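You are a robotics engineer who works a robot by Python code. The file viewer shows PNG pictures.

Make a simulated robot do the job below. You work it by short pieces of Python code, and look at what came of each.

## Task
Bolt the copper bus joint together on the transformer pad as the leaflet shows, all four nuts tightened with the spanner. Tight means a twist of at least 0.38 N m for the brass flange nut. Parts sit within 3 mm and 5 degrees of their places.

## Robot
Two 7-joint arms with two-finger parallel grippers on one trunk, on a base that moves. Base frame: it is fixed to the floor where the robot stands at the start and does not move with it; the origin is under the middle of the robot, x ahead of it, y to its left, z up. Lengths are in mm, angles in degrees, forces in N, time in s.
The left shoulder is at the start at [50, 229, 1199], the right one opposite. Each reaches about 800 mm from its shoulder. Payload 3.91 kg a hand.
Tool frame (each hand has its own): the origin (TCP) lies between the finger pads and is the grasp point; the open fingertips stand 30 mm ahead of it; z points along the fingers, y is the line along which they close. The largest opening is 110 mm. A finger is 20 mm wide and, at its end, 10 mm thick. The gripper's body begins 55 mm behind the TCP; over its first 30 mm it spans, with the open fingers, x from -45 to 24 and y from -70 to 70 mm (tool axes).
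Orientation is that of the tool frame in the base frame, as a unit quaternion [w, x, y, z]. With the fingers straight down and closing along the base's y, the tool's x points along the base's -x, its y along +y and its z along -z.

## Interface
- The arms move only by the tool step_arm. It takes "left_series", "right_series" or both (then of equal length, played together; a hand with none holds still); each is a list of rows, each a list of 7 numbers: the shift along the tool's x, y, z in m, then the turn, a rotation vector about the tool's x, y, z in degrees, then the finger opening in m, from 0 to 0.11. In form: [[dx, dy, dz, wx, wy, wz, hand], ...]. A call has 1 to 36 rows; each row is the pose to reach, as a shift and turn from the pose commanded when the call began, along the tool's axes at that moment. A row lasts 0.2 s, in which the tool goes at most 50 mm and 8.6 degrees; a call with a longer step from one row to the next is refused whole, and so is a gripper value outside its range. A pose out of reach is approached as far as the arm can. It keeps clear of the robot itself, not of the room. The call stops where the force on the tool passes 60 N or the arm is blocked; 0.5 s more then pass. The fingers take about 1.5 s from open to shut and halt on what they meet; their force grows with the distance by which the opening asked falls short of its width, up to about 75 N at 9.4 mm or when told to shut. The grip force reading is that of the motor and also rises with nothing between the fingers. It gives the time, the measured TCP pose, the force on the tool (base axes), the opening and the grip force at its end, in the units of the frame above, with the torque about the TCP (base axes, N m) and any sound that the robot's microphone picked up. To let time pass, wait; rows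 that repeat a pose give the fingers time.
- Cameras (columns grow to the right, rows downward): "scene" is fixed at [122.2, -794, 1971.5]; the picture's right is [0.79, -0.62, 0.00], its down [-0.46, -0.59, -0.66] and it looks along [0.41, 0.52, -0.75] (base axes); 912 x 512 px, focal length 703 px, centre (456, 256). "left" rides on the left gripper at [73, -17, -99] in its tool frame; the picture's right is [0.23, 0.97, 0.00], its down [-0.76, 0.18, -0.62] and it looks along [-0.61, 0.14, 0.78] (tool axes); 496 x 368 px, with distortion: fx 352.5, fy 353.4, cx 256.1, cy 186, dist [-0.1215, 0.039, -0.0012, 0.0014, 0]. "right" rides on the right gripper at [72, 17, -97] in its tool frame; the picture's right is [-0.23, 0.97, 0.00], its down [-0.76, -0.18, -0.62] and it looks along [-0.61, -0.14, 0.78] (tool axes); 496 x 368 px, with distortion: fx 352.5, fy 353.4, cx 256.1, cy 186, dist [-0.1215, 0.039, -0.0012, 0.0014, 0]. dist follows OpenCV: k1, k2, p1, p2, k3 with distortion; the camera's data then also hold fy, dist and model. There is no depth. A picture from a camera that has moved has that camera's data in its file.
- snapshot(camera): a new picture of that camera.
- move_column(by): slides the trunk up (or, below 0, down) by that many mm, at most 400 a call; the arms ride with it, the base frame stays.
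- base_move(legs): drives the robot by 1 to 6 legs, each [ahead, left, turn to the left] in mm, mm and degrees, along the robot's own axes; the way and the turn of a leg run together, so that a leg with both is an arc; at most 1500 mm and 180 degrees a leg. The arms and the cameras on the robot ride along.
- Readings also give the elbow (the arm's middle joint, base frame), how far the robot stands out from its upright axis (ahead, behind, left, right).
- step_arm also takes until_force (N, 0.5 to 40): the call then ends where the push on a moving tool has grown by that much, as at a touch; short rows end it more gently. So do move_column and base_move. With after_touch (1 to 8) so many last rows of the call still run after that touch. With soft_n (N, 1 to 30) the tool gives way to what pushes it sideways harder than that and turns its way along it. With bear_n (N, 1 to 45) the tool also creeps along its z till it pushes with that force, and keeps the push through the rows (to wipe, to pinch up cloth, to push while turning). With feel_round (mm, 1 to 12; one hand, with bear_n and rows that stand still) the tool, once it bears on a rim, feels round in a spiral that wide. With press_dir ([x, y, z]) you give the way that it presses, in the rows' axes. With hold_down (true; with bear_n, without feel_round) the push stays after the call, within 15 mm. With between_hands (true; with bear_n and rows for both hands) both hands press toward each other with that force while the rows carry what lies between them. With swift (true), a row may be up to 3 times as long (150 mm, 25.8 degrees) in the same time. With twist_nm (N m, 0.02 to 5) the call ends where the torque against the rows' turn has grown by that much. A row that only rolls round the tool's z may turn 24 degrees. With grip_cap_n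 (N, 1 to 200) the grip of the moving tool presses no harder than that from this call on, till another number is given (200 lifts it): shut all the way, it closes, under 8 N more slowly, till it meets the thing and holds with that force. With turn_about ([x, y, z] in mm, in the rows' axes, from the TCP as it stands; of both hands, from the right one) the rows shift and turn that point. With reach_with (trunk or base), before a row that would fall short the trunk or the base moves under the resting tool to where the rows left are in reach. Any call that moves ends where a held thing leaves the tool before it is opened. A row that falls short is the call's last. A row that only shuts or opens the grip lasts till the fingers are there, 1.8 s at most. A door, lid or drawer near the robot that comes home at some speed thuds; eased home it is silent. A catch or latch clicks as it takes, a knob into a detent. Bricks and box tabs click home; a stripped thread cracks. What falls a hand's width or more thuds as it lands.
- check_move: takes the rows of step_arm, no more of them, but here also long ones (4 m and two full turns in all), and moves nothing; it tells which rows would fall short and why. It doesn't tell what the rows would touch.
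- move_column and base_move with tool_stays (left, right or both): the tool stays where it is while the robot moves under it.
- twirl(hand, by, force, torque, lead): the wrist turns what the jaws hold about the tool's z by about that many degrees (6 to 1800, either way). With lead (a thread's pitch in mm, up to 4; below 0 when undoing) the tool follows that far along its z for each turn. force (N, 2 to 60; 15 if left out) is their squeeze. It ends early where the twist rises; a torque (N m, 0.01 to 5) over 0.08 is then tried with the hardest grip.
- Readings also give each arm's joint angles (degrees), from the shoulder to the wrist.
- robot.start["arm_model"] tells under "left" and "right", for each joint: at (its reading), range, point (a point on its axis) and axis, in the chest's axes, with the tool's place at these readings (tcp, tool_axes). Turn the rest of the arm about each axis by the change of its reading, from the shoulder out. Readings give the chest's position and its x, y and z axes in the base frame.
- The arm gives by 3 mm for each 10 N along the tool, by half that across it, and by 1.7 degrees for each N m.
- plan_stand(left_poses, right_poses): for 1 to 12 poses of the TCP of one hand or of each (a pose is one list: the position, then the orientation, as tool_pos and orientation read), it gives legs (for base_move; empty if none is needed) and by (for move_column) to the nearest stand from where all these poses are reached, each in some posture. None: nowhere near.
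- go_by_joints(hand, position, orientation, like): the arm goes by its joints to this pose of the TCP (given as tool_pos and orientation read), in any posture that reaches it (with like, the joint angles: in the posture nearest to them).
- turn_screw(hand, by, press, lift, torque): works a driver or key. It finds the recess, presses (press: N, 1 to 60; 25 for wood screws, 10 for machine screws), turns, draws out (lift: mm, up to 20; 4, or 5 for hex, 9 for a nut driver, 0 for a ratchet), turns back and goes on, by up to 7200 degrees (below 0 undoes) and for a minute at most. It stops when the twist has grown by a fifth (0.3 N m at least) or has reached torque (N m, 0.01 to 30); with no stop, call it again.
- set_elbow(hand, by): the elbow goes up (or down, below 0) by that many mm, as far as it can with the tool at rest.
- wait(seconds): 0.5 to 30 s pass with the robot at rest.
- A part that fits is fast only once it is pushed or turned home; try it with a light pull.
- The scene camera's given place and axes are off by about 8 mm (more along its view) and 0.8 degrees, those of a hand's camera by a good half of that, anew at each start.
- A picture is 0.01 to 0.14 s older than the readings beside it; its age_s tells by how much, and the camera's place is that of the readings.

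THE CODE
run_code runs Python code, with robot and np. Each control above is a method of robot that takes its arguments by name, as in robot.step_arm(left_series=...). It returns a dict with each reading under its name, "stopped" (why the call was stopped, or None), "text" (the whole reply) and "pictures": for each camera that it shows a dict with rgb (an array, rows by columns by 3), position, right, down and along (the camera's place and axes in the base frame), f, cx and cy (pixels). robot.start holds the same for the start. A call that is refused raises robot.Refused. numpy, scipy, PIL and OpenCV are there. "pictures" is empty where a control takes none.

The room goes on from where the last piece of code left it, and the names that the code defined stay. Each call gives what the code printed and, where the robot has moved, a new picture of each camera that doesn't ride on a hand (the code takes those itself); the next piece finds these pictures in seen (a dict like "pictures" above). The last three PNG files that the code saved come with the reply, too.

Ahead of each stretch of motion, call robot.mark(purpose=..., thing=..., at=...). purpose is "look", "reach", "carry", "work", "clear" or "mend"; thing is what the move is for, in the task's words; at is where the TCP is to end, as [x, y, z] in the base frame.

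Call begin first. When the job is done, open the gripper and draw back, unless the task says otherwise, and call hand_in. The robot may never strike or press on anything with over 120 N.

Request:
begin()

```text
The code runs in /workdir/runs/start0.
t: 0.0
left_tool_pos: [495.8, 124.1, 1161.0]
left_orientation: [0.001, 0.0, 1.0, 0.0]
left_force: [-0.1, 0.6, -0.5]
left_ft_torque: [-0.02, 0.0, -0.03]
left_width: 109.8
left_finger_force: 0.1
left_joint angles: [112.2, 28.1, -95.2, 83.0, -71.2, 97.6, -124.7]
left_elbow: [312.9, 354.9, 1304.0]
right_tool_pos: [417.3, -236.7, 1138.4]
right_orientation: [0.0, 0.0, 1.0, 0.0]
right_force: [0.2, 0.4, 0.3]
right_ft_torque: [0.0, 0.0, 0.03]
right_width: 110.0
right_finger_force: 0.1
right_joint angles: [87.3, 50.8, -61.9, 108.3, -83.1, 115.2, -121.4]
right_elbow: [260.6, -456.2, 1199.1]
trunk travel left (down, up): [-419.0, 84.0]
robot x, y, heading: [-0.4, 0.8, 0.3]
stands out: [544.0, 295.0, 422.0, 529.0]
chest position: [-0.9, -0.5, 1198.2]
chest axes: [[1.0, 0.0, 0.0], [0.0, 1.0, 0.0], [0.0, 0.0, 1.0]]
at 0 s; pictures: scene
```

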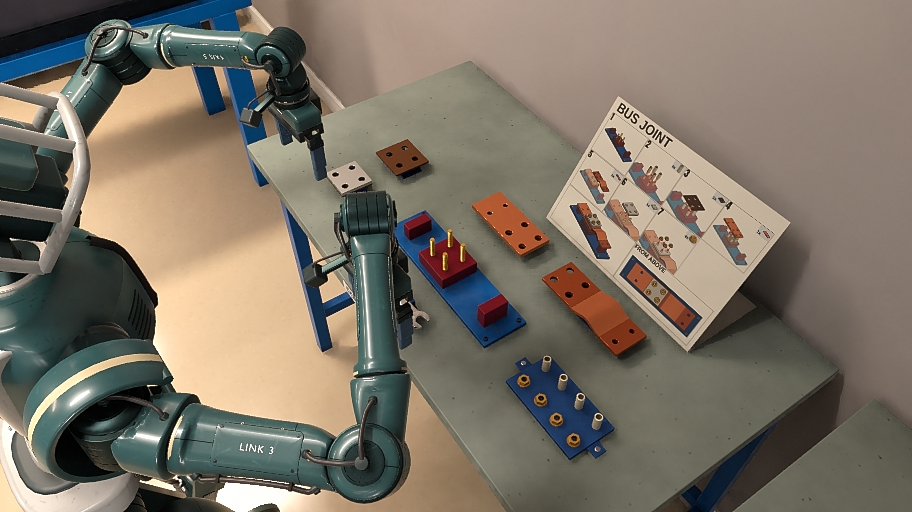

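```python
from PIL import Image
import cv2
print(robot.start.keys())
print(robot.start['arm_model'])
def save(name,rgb,crop=None,s=1):
    im=Image.fromarray(rgb)
    if crop: im=im.crop(crop)
    if s!=1: im=im.resize((int(im.width*s),int(im.height*s)),Image.LANCZOS)
    im.save(name)
S0=robot.snapshot(camera='scene')['pictures']['scene']
L0=robot.snapshot(camera='left')['pictures']['left']
R0=robot.snapshot(camera='right')['pictures']['right']
print({k:v for k,v in S0.items() if k!='rgb'})
print({k:v for k,v in L0.items() if k!='rgb'})
save('s.png',S0['rgb'],(530,80,810,360),4)
save('l.png',L0['rgb'],None,2)
save('r.png',R0['rgb'],None,2)
```

```text
dict_keys(['stopped', 'text', 't', 'left_tool_pos', 'left_orientation', 'left_force', 'left_ft_torque', 'left_width', 'left_finger_force', 'left_joint angles', 'left_elbow', 'right_tool_pos', 'right_orientation', 'right_force', 'right_ft_torque', 'right_width', 'right_finger_force', 'right_joint angles', 'right_elbow', 'trunk travel left (down, up)', 'robot x, y, heading', 'stands out', 'chest position', 'chest axes', 'pictures', 'arm_model'])
{'left': {'at': [112.23, 28.09, -95.19, 83.01, -71.22, 97.64, -124.67], 'range': [[-66.0, 170.0], [-23.0, 147.0], [-147.0, 147.0], [2.0, 144.0], [-164.0, 164.0], [-115.0, 115.0], [-172.0, 172.0]], 'point': [[50.0, 164.6, 0.0], [50.0, 229.0, 0.0], [126.0, 272.8, 31.0], [312.5, 357.4, 105.3], [381.8, 290.6, 124.5], [496.9, 124.4, 151.8], [496.9, 124.4, 96.8]], 'axis': [[0.0, -1.0, 0.0], [-0.3782, 0.0, 0.9257], [-0.8167, -0.4708, -0.3337], [0.3373, 0.0798, -0.938], [-0.5642, 0.8148, -0.1336], [0.8221, 0.5694, 0.0008], [-0.001, 0.0, 1.0]], 'slides': [False, False, False, False, False, False, False], 'tcp': [497.0, 124.4, -38.2], 'tool_axes': [[-1.0, -0.0007, -0.001], [-0.0007, 1.0, 0.0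], [0.001, 0.0, -1.0]]}, 'right': {'at': [87.26, 50.78, -61.9, 108.27, -83.11, 115.16, -121.39], 'range': [[-66.0, 170.0], [-23.0, 147.0], [-147.0, 147.0], [2.0, 144.0], [-164.0, 164.0], [-115.0, 115.0], [-172.0, 172.0]], 'point': [[50.0, -164.6, 0.0], [50.0, -229.0, 0.0], [108.7, -301.0, -2.8], [259.9, -458.0, -0.6], [321.6, -395.1, 42.4], [417.8, -237.5, 129.1], [417.8, -237.5, 74.1]], 'axis': [[0.0, -1.0, 0.0], [-0.0478, 0.0, -0.9989], [0.6316, -0.7747, -0.0302], [-0.3223, -0.2978, 0.8986], [0.4716, 0.7725, 0.4252], [-0.8535, 0.521, 0.0001], [0.0, 0.0001, -1.0]], 'slides': [False, False, False, False, False, False, False], 'tcp': [417.8, -237.4, -60.9], 'tool_axes': [[-1.0, 0.0002, 0.0], [0.0002, 1.0, 0.0001], [0.0, 0.0001, -1.0]]}}
{'position': array([ 122.2, -794. , 1971.5]), 'right': array([ 0.7875, -0.6163,  0.    ]), 'down': array([-0.4624, -0.5909, -0.6611]), 'along': array([ 0.4074,  0.5206, -0.7503]), 'f': 703.4, 'cx': 456.0, 'cy': 256.0, 'age_s': 0.025}
{'position': array([ 425.2,  107.4, 1259.9]), 'right': array([-0.229 ,  0.9735,  0.0011]), 'down': array([0.7602, 0.1781, 0.6249]), 'along': array([ 0.6081,  0.1439, -0.7807]), 'f': 352.5, 'cx': 256.1, 'cy': 186.0, 'fy': 353.4, 'dist': array([-0.1215,  0.039 , -0.0012,  0.0014,  0.    ]), 'model': 'radial', 'age_s': 0.026}
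at 0 s; pictures: s.png, l.png, r.png
```

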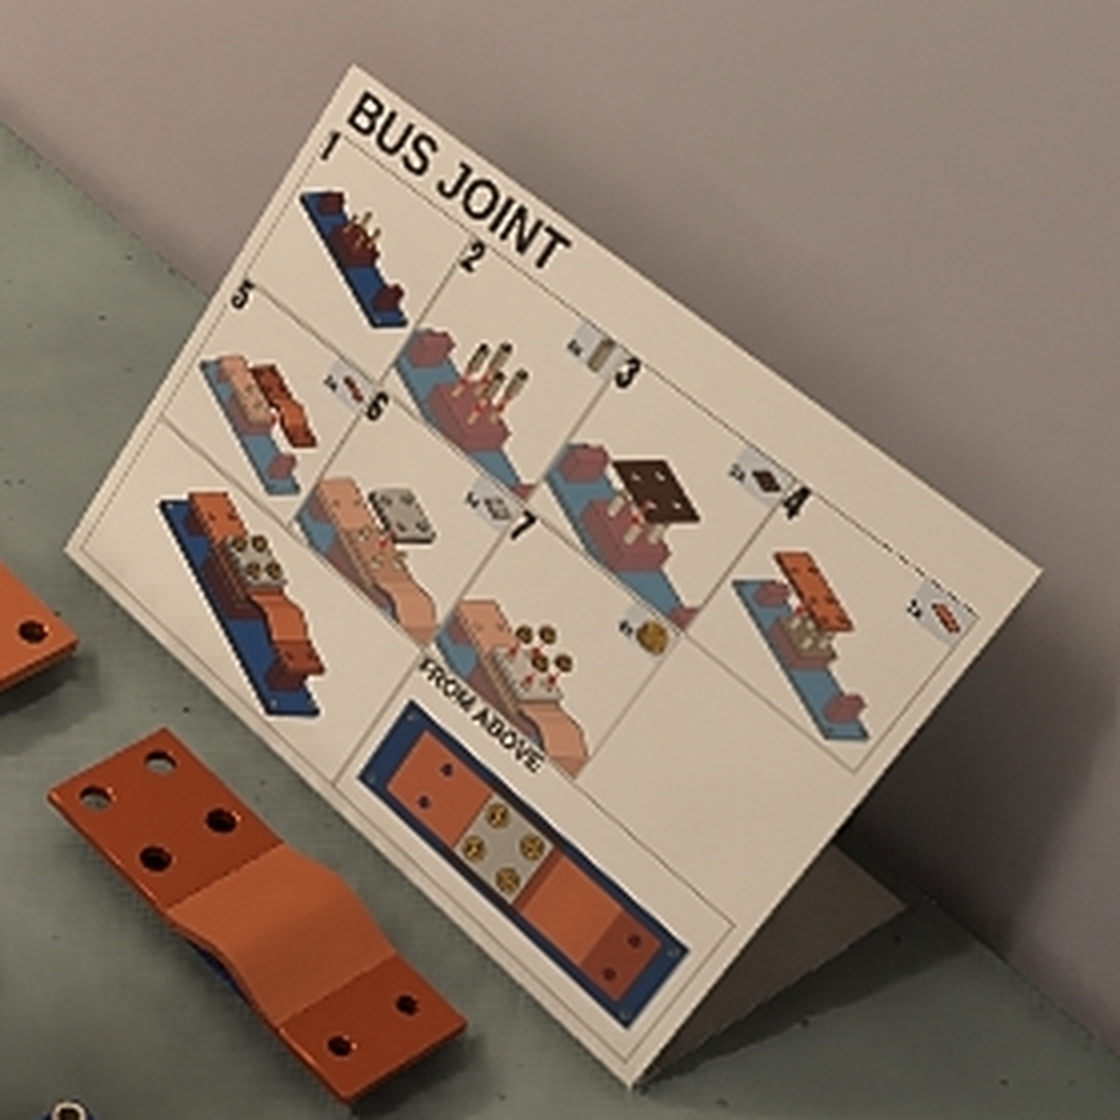

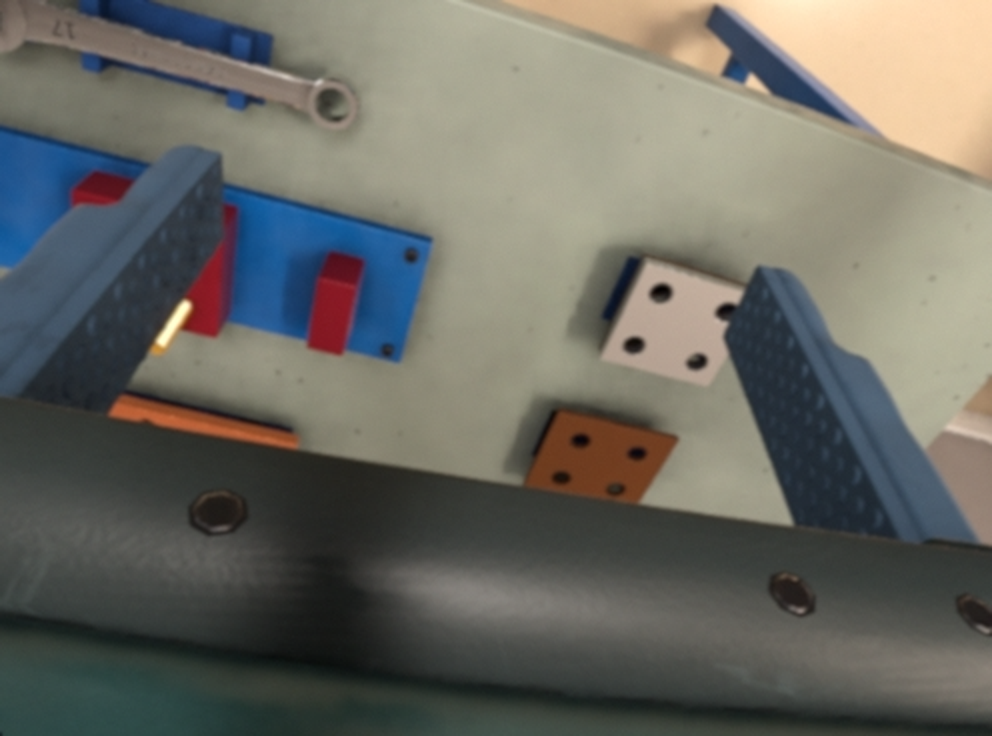

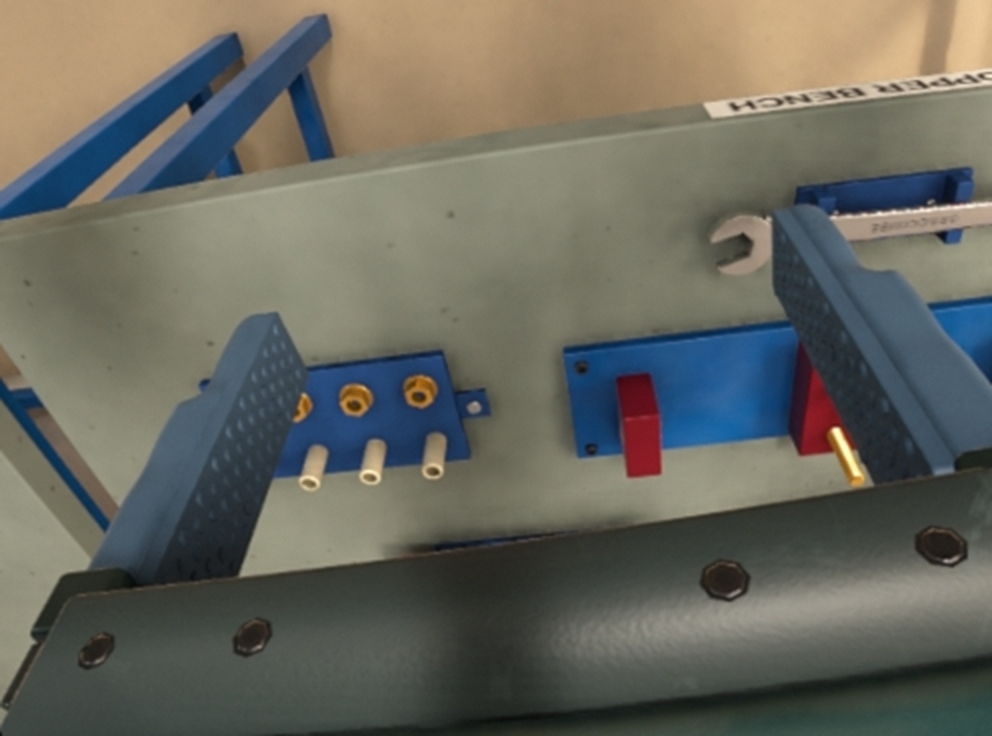

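```python
src=np.float32([[618,96],[790.5,222.5],[689,351.5],[546,217]])
W,H=1500,1300
M=cv2.getPerspectiveTransform(src,np.float32([[0,0],[W,0],[W,H],[0,H]]))
ims=[robot.snapshot(camera='scene')['pictures']['scene']['rgb'].astype(float) for i in range(6)]
print(np.std(ims[0]-ims[1]))
Sav=np.mean(ims,0).clip(0,255).astype(np.uint8)
save('leaf.png',cv2.warpPerspective(Sav,M,(W,H),flags=cv2.INTER_CUBIC))
save('a.png',Sav,(310,120,570,360),5)
save('b.png',Sav,(470,240,670,470),5)
```

```text
1.079147510705819
at 0 s; pictures: leaf.png, a.png, b.png
```

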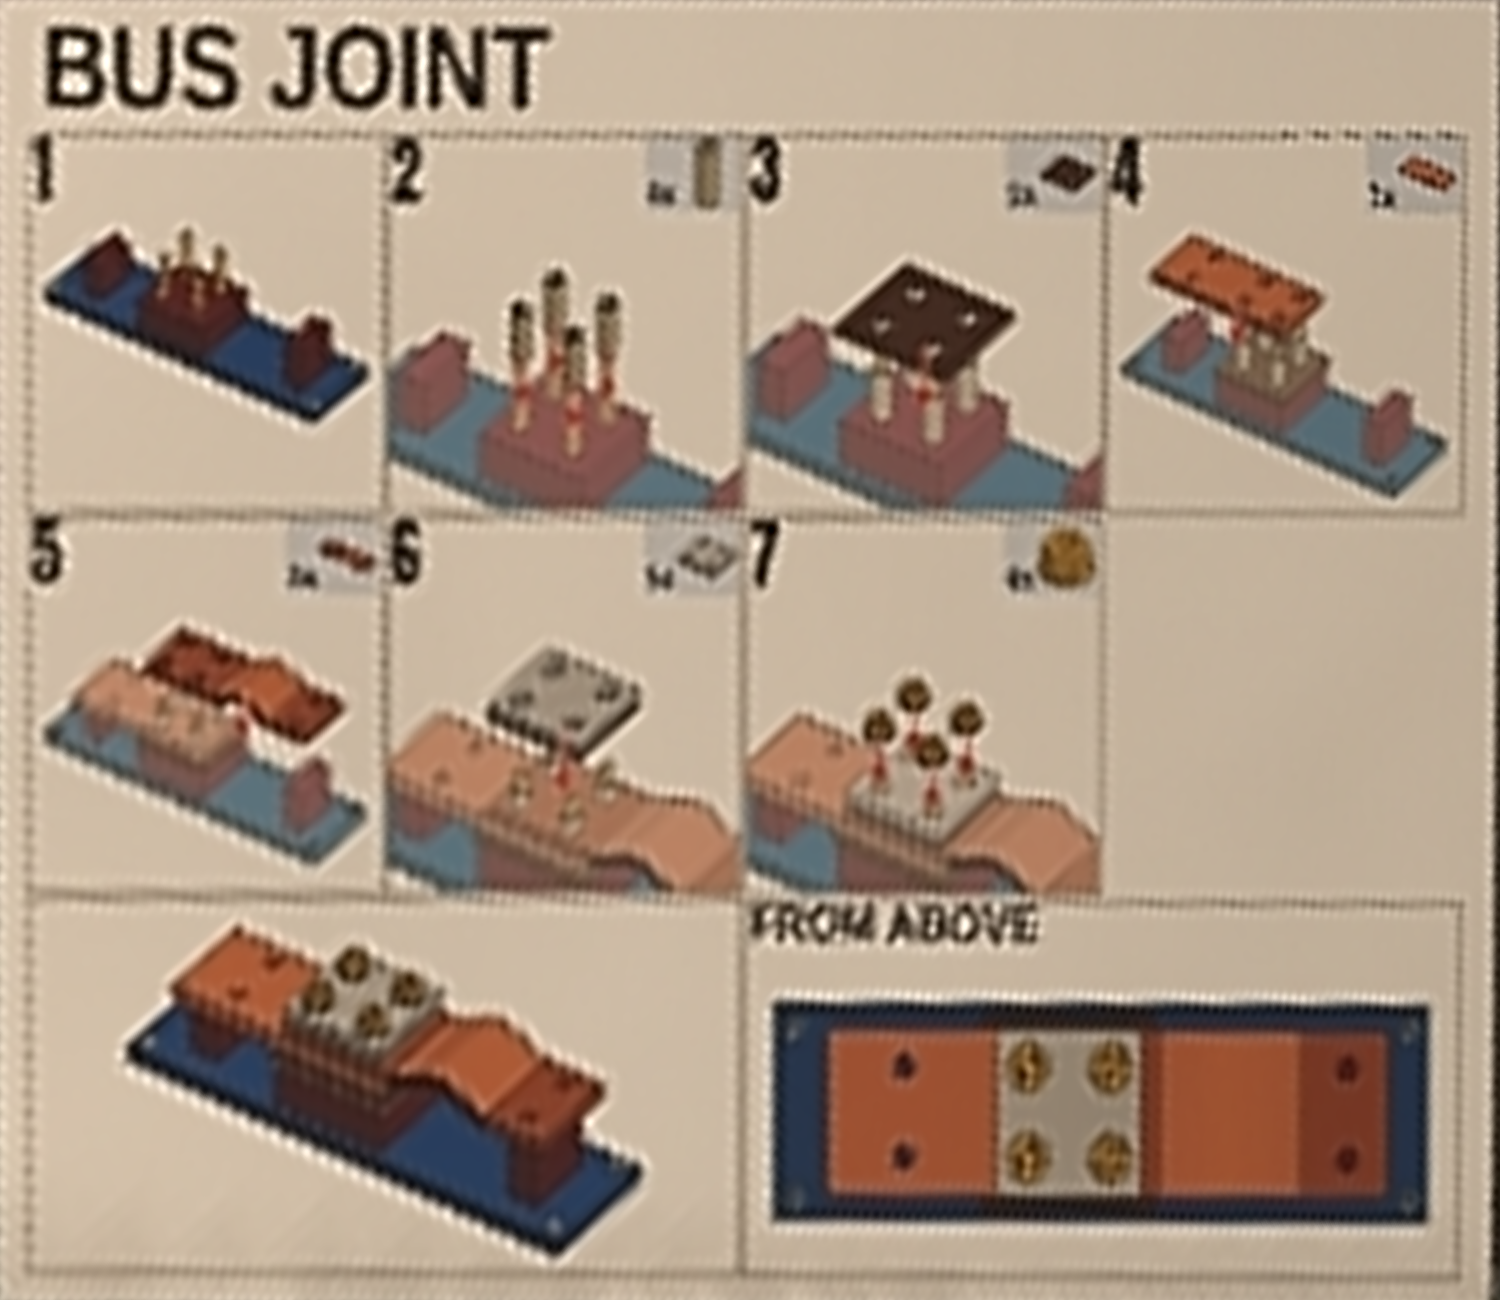

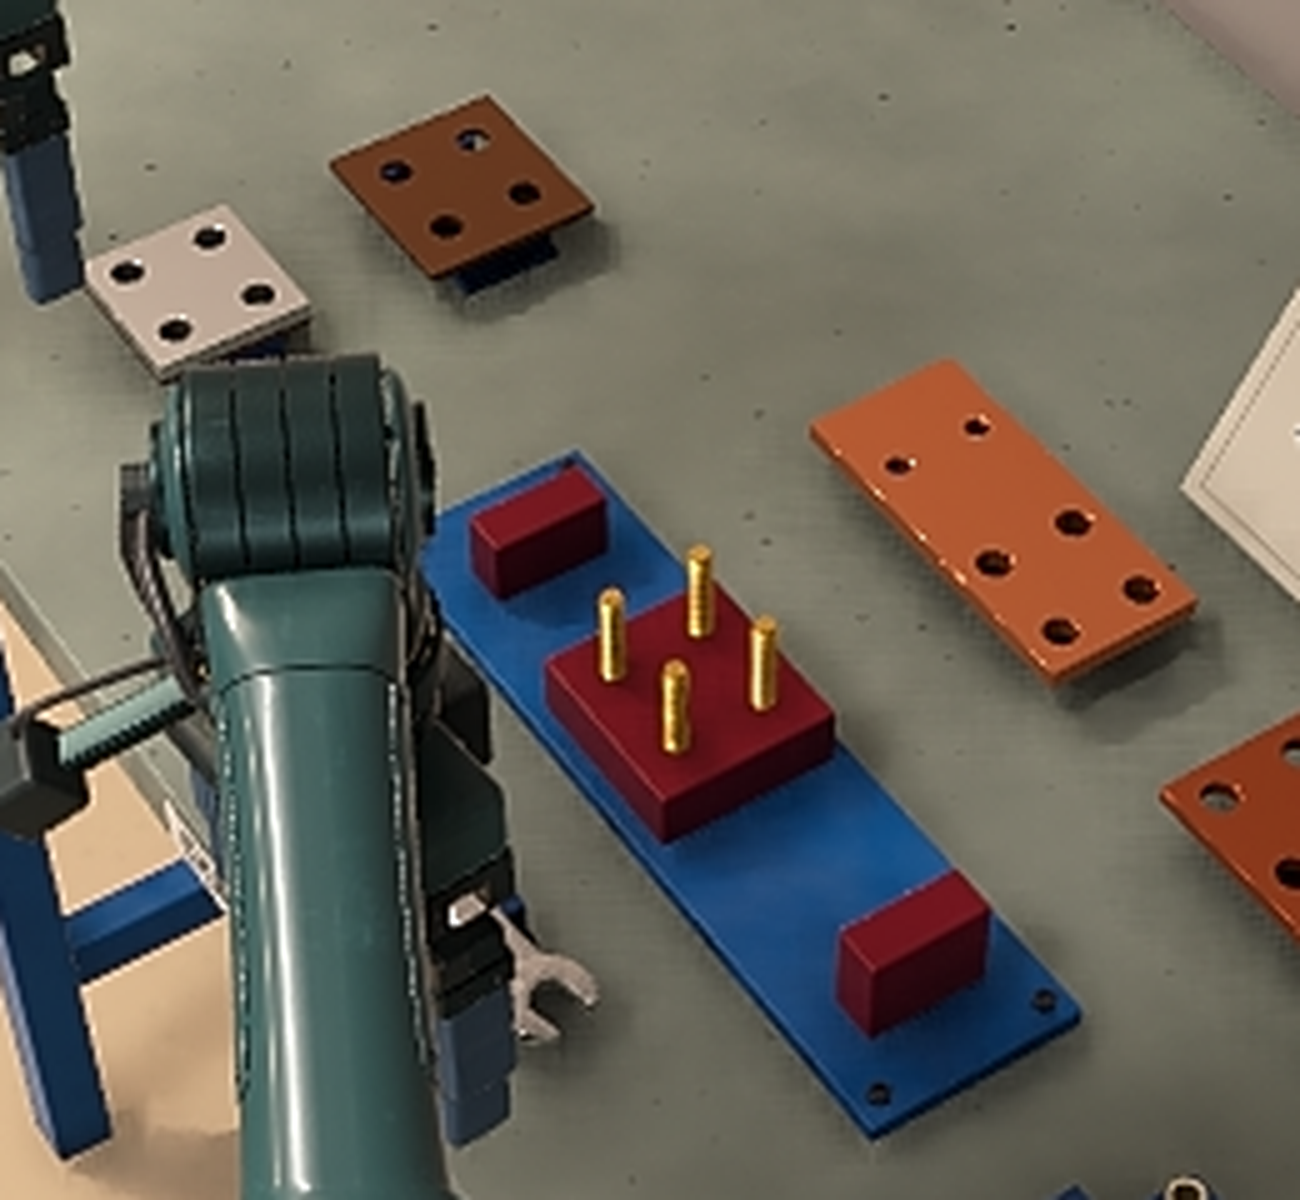

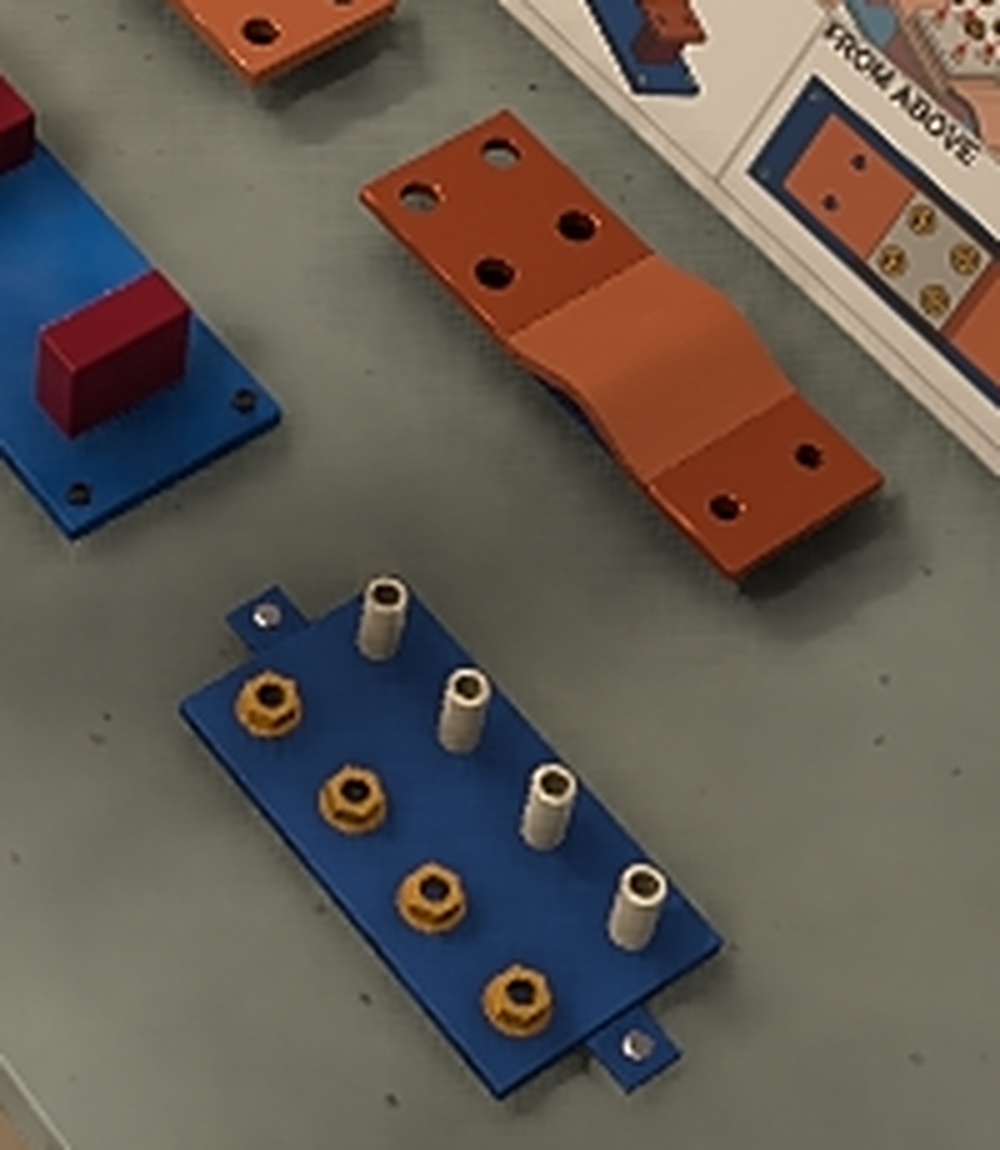

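```python
from scipy.spatial.transform import Rotation as Rot
from scipy.optimize import least_squares
from PIL import ImageDraw
np.set_printoptions(precision=2,suppress=True,linewidth=150)
def camR(c): 
    R=np.array([c['right'],c['down'],c['along']],float).T
    u,_,v=np.linalg.svd(R); return u@v
def Kd(c):
    return np.array([[c['f'],0,c['cx']],[0,c.get('fy',c['f']),c['cy']],[0,0,1.]]), np.array(c.get('dist',np.zeros(5)),float)
def ray(c,uv):
    K,d=Kd(c)
    p=cv2.undistortPointsIter(np.array([[uv]],float),K,d,None,None,(3,50,1e-9))[0,0]
    v=camR(c)@np.array([p[0],p[1],1]); return np.array(c['position'],float),v/np.linalg.norm(v)
def proj(c,P):
    P=np.atleast_2d(np.array(P,float)); K,d=Kd(c)
    Q=(P-c['position'])@camR(c)
    x=Q[:,0]/Q[:,2];y=Q[:,1]/Q[:,2];r2=x*x+y*y
    k=1+d[0]*r2+d[1]*r2*r2
    xd=x*k+2*d[2]*x*y+d[3]*(r2+2*x*x); yd=y*k+d[2]*(r2+2*y*y)+2*d[3]*x*y
    return np.stack([K[0,0]*xd+K[0,2],K[1,1]*yd+K[1,2]],1)
def onz(c,uv,z):
    o,v=ray(c,uv); return o+v*(z-o[2])/v[2]
def tri(obs):
    A=np.zeros((3,3));b=np.zeros(3);rs=[ray(c,uv) for c,uv in obs]
    for o,v in rs:
        M=np.eye(3)-np.outer(v,v);A+=M;b+=M@o
    P=np.linalg.solve(A,b)
    return P,np.array([np.linalg.norm(np.cross(P-o,v)) for o,v in rs])
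def zoom(name,rgb,crop,s,pts=None,step=10,lines=None):
    x0,y0,x1,y1=crop
    im=Image.fromarray(rgb).crop(crop).resize(((x1-x0)*s,(y1-y0)*s),Image.BICUBIC)
    d=ImageDraw.Draw(im)
    f=lambda p:((p[0]+.5-x0)*s,(p[1]+.5-y0)*s)
    for x in range(-(-x0//step)*step,x1,step):
        X=f((x,0))[0]; d.line([(X,0),(X,8)],fill=(255,255,0)); d.text((X+2,8),str(x),fill=(255,255,0))
    for y in range(-(-y0//step)*step,y1,step):
        Y=f((0,y))[1]; d.line([(0,Y),(8,Y)],fill=(255,255,0)); d.text((10,Y-5),str(y),fill=(255,255,0))
    if pts is not None:
        for p in pts:
            X,Y=f(p); d.line([(X-5,Y),(X+5,Y)],fill=(0,255,0)); d.line([(X,Y-5),(X,Y+5)],fill=(0,255,0))
    if lines is not None:
        for l in lines: d.line([f(p) for p in l],fill=(0,255,0))
    im.save(name)
def Z(x0,y0,s): return lambda X,Y:(x0+X/s-.5,y0+Y/s-.5)
a=Z(310,120,5);b=Z(470,240,5);h=Z(0,0,2)
for n,o in dict(
 scr1=[(S0,a(879,1093)),(R0,h(582,368))],scr2=[(S0,a(1043,1000)),(R0,h(591,449))],
 sl1=[(S0,b(386,594)),(R0,h(433,470))],sl2=[(S0,b(468,686)),(R0,h(370,476))],sl3=[(S0,b(554,782)),(R0,h(310,482))],
 n1=[(S0,b(271,694)),(R0,h(420,394))],n2=[(S0,b(355,791)),(R0,h(354,403))],tab=[(S0,b(267,615)),(R0,h(474,408))],
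 g1=[(S0,a(174,330)),(L0,h(661,293))],g2=[(S0,a(258,294)),(L0,h(634,345))],g3=[(S0,a(210,237)),(L0,h(697,361))],
 b1=[(S0,a(446,227)),(L0,h(581,440))],b2=[(S0,a(524,193)),(L0,h(561,478))],b3=[(S0,a(473,140)),(L0,h(615,489))],b4=[(S0,a(395,172)),(L0,h(637,453))],
 c=[(S0,a(578,451)),(L0,h(402,361))],
 st=[(S0,a(675,670)),(R0,h(857,478))]).items():
    print(n,*tri(o))
zoom('l.png',L0['rgb'],(0,0,250,230),5)
zoom('r.png',R0['rgb'],(130,150,350,260),6)
```

```text
scr1 [ 624.56 -238.59  887.71] [3.6 3.6]
scr2 [ 701.79 -243.65  883.74] [5.11 5.11]
sl1 [ 673.89 -349.64  906.23] [4.16 4.16]
sl2 [ 671.31 -394.48  904.8 ] [4. 4.]
sl3 [ 669.38 -439.36  902.86] [3.6 3.6]
n1 [ 624.39 -345.6   884.71] [3.65 3.65]
n2 [ 622.74 -391.91  882.9 ] [3.12 3.12]
tab [ 649.75 -316.42  877.02] [3.06 3.06]
g1 [618.   238.37 925.63] [6.17 6.17]
g2 [660.92 238.68 920.32] [7.33 7.33]
g3 [663.18 281.03 921.85] [7.96 7.96]
b1 [761.18 237.93 903.42] [8.31 8.31]
b2 [803.83 235.7  902.1 ] [8.45 8.45]
b3 [807.   280.14 901.93] [8.87 8.87]
b4 [763.48 281.43 904.95] [8.65 8.65]
c [733.9  102.6  884.71] [7.51 7.51]
st [ 633.58 -107.81 1001.49] [4.04 4.04]
at 0 s; pictures: l.png, r.png
```

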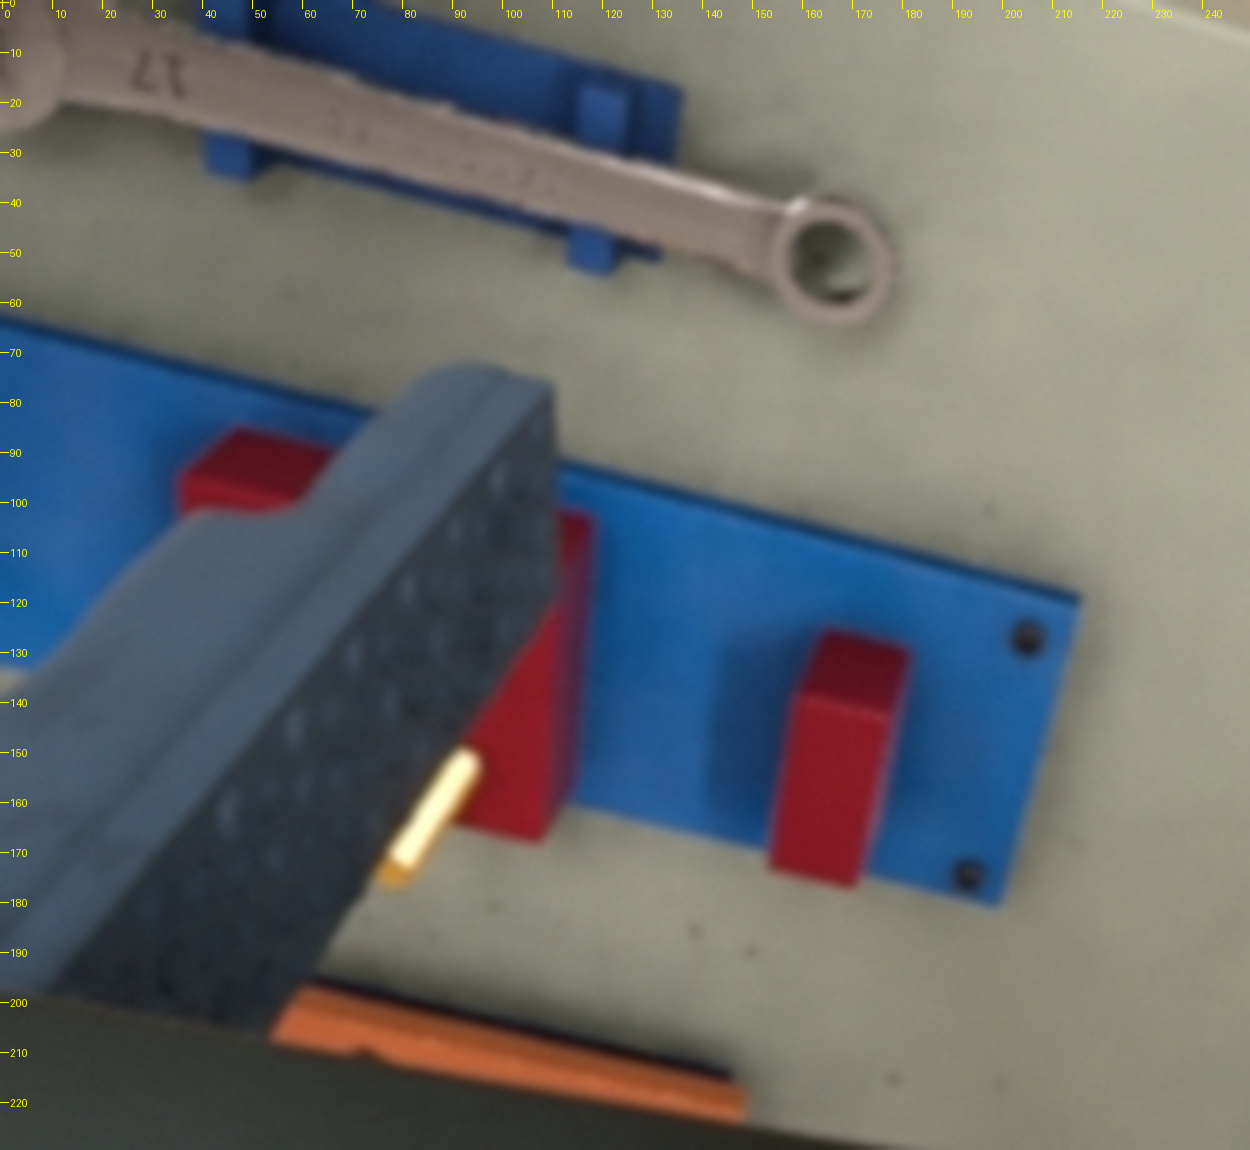

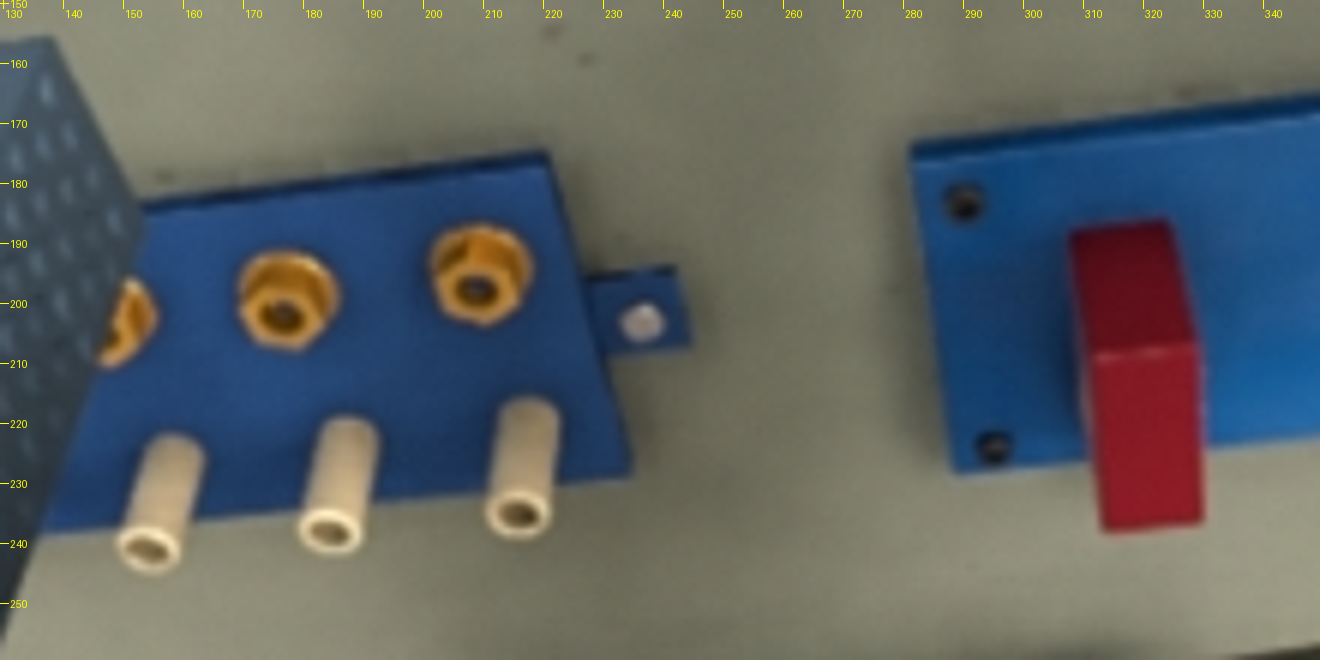

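```python
def q2R(q): return Rot.from_quat([q[1],q[2],q[3],q[0]]).as_matrix()
def R2q(R):
    q=Rot.from_matrix(R).as_quat(); return [q[3],q[0],q[1],q[2]]
r=robot.snapshot(camera='left'); print(r.keys()); print(r['text'])
st=robot.start
for hand,c in (('left',L0),('right',R0)):
    p=np.array(st[hand+'_tool_pos']);R=q2R(st[hand+'_orientation'])
    print(hand,st[hand+'_tool_pos'],st[hand+'_orientation'],R.T@(c['position']-p));print(np.array2string(R.T@camR(c),precision=4))
    lines=[]
    for sy in (-1,1):
        P=np.array([[10,55*sy,-20],[10,55*sy,30],[-10,55*sy,30],[-10,55*sy,-20]])
        lines.append(proj(c,P@R.T+p))
        P=np.array([[10,55*sy,30],[10,65*sy,30],[10,65*sy,0]])
        lines.append(proj(c,P@R.T+p))
    zoom(hand+'.png',c['rgb'],(0,50,496,300),3,lines=lines,step=20)
lines=[]
for hand in ('left','right'):
    p=np.array(st[hand+'_tool_pos']);R=q2R(st[hand+'_orientation'])
    for sy in (-1,1):
        P=np.array([[10,65*sy,-20],[10,65*sy,30],[-10,65*sy,30],[-10,65*sy,-20]])
        lines.append(proj(S0,P@R.T+p))
zoom('s.png',Sav,(250,100,450,370),5,lines=lines)
```

```text
dict_keys(['stopped', 'text', 'taken', 'pictures'])
taken
left [495.8, 124.1, 1161.0] [0.001, 0.0, 1.0, 0.0] [ 70.4  -16.7  -99.04]
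[[ 0.229  -0.7614 -0.6065]
 [ 0.9734  0.1781  0.1439]
 [-0.0016 -0.6234  0.7819]]
right [417.3, -236.7, 1138.4] [0.0, 0.0, 1.0, 0.0] [ 70.9  16.4 -95.2]
[[-0.2269 -0.762  -0.6065]
 [ 0.9739 -0.1776 -0.1411]
 [-0.0002 -0.6227  0.7825]]
at 0 s; pictures: left.png, right.png, s.png
```

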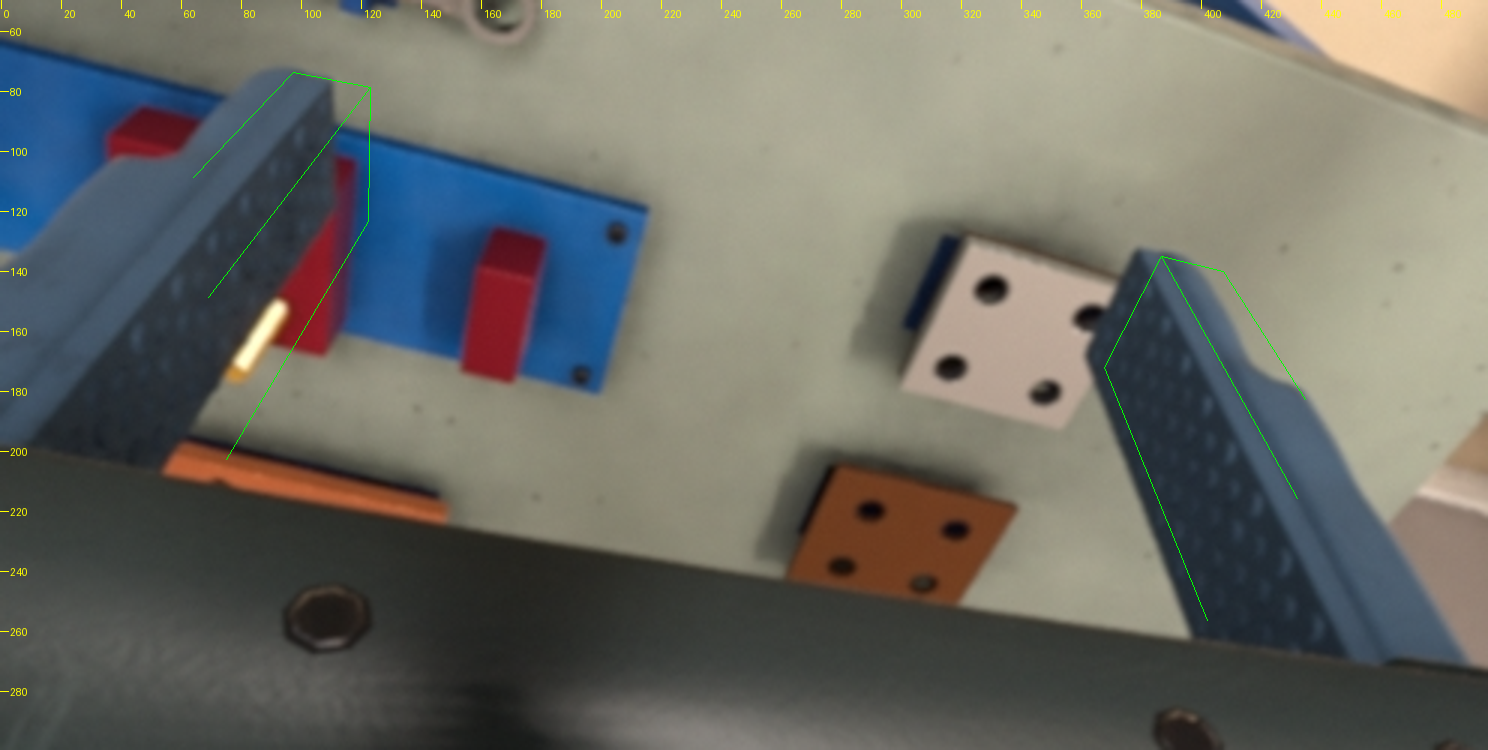

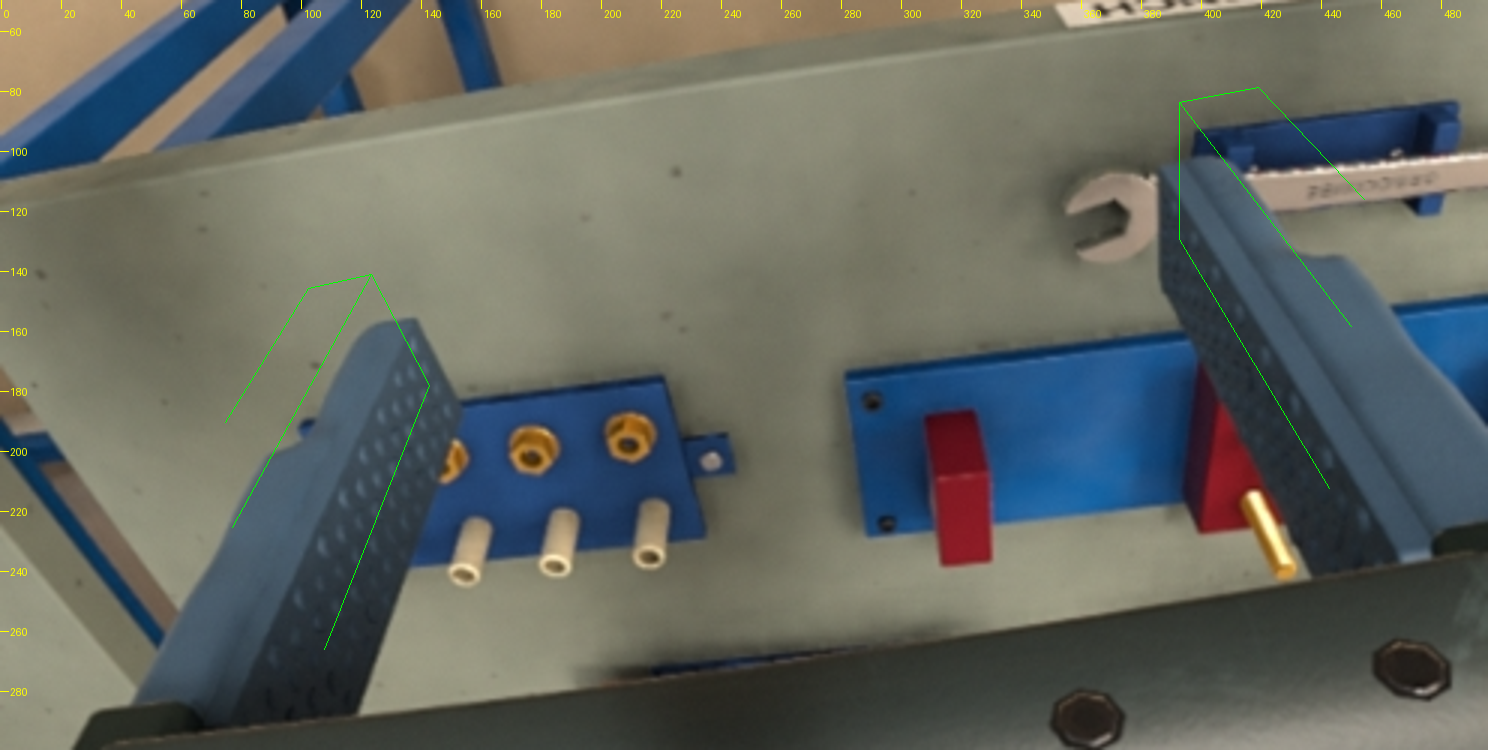

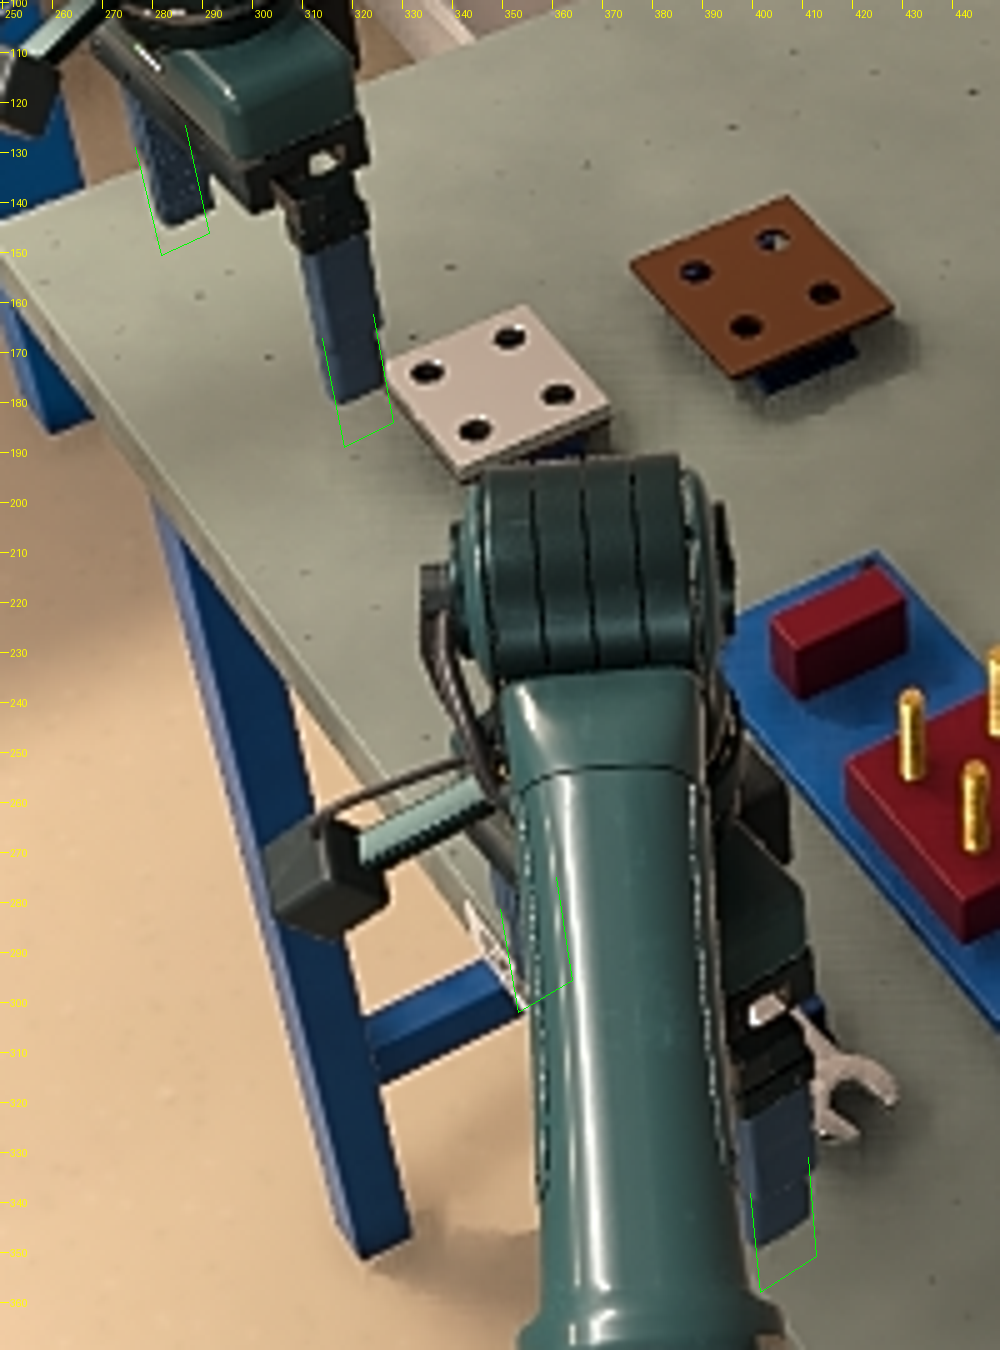

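```python
def gam(rgb,g=0.6): return (255*(rgb/255.)**g).astype(np.uint8)
def multi(name,items):
    ims=[]
    for it in items:
        zoom('/tmp/_t.jpg' if False else '_t.bmp',*it[:3],**(it[3] if len(it)>3 else {})); ims.append(Image.open('_t.bmp').copy())
    W=sum(i.width for i in ims);H=max(i.height for i in ims)
    o=Image.new('RGB',(W,H));x=0
    for i in ims:o.paste(i,(x,0));x+=i.width
    o.save(name)
multi('l.png',[(gam(L0['rgb']),(0,60,130,220),6),(gam(L0['rgb']),(350,120,480,280),6)])
multi('r.png',[(gam(R0['rgb']),(40,145,170,305),6),(gam(R0['rgb']),(366,90,496,250),6)])
```

```text
at 0 s; pictures: l.png, r.png
```

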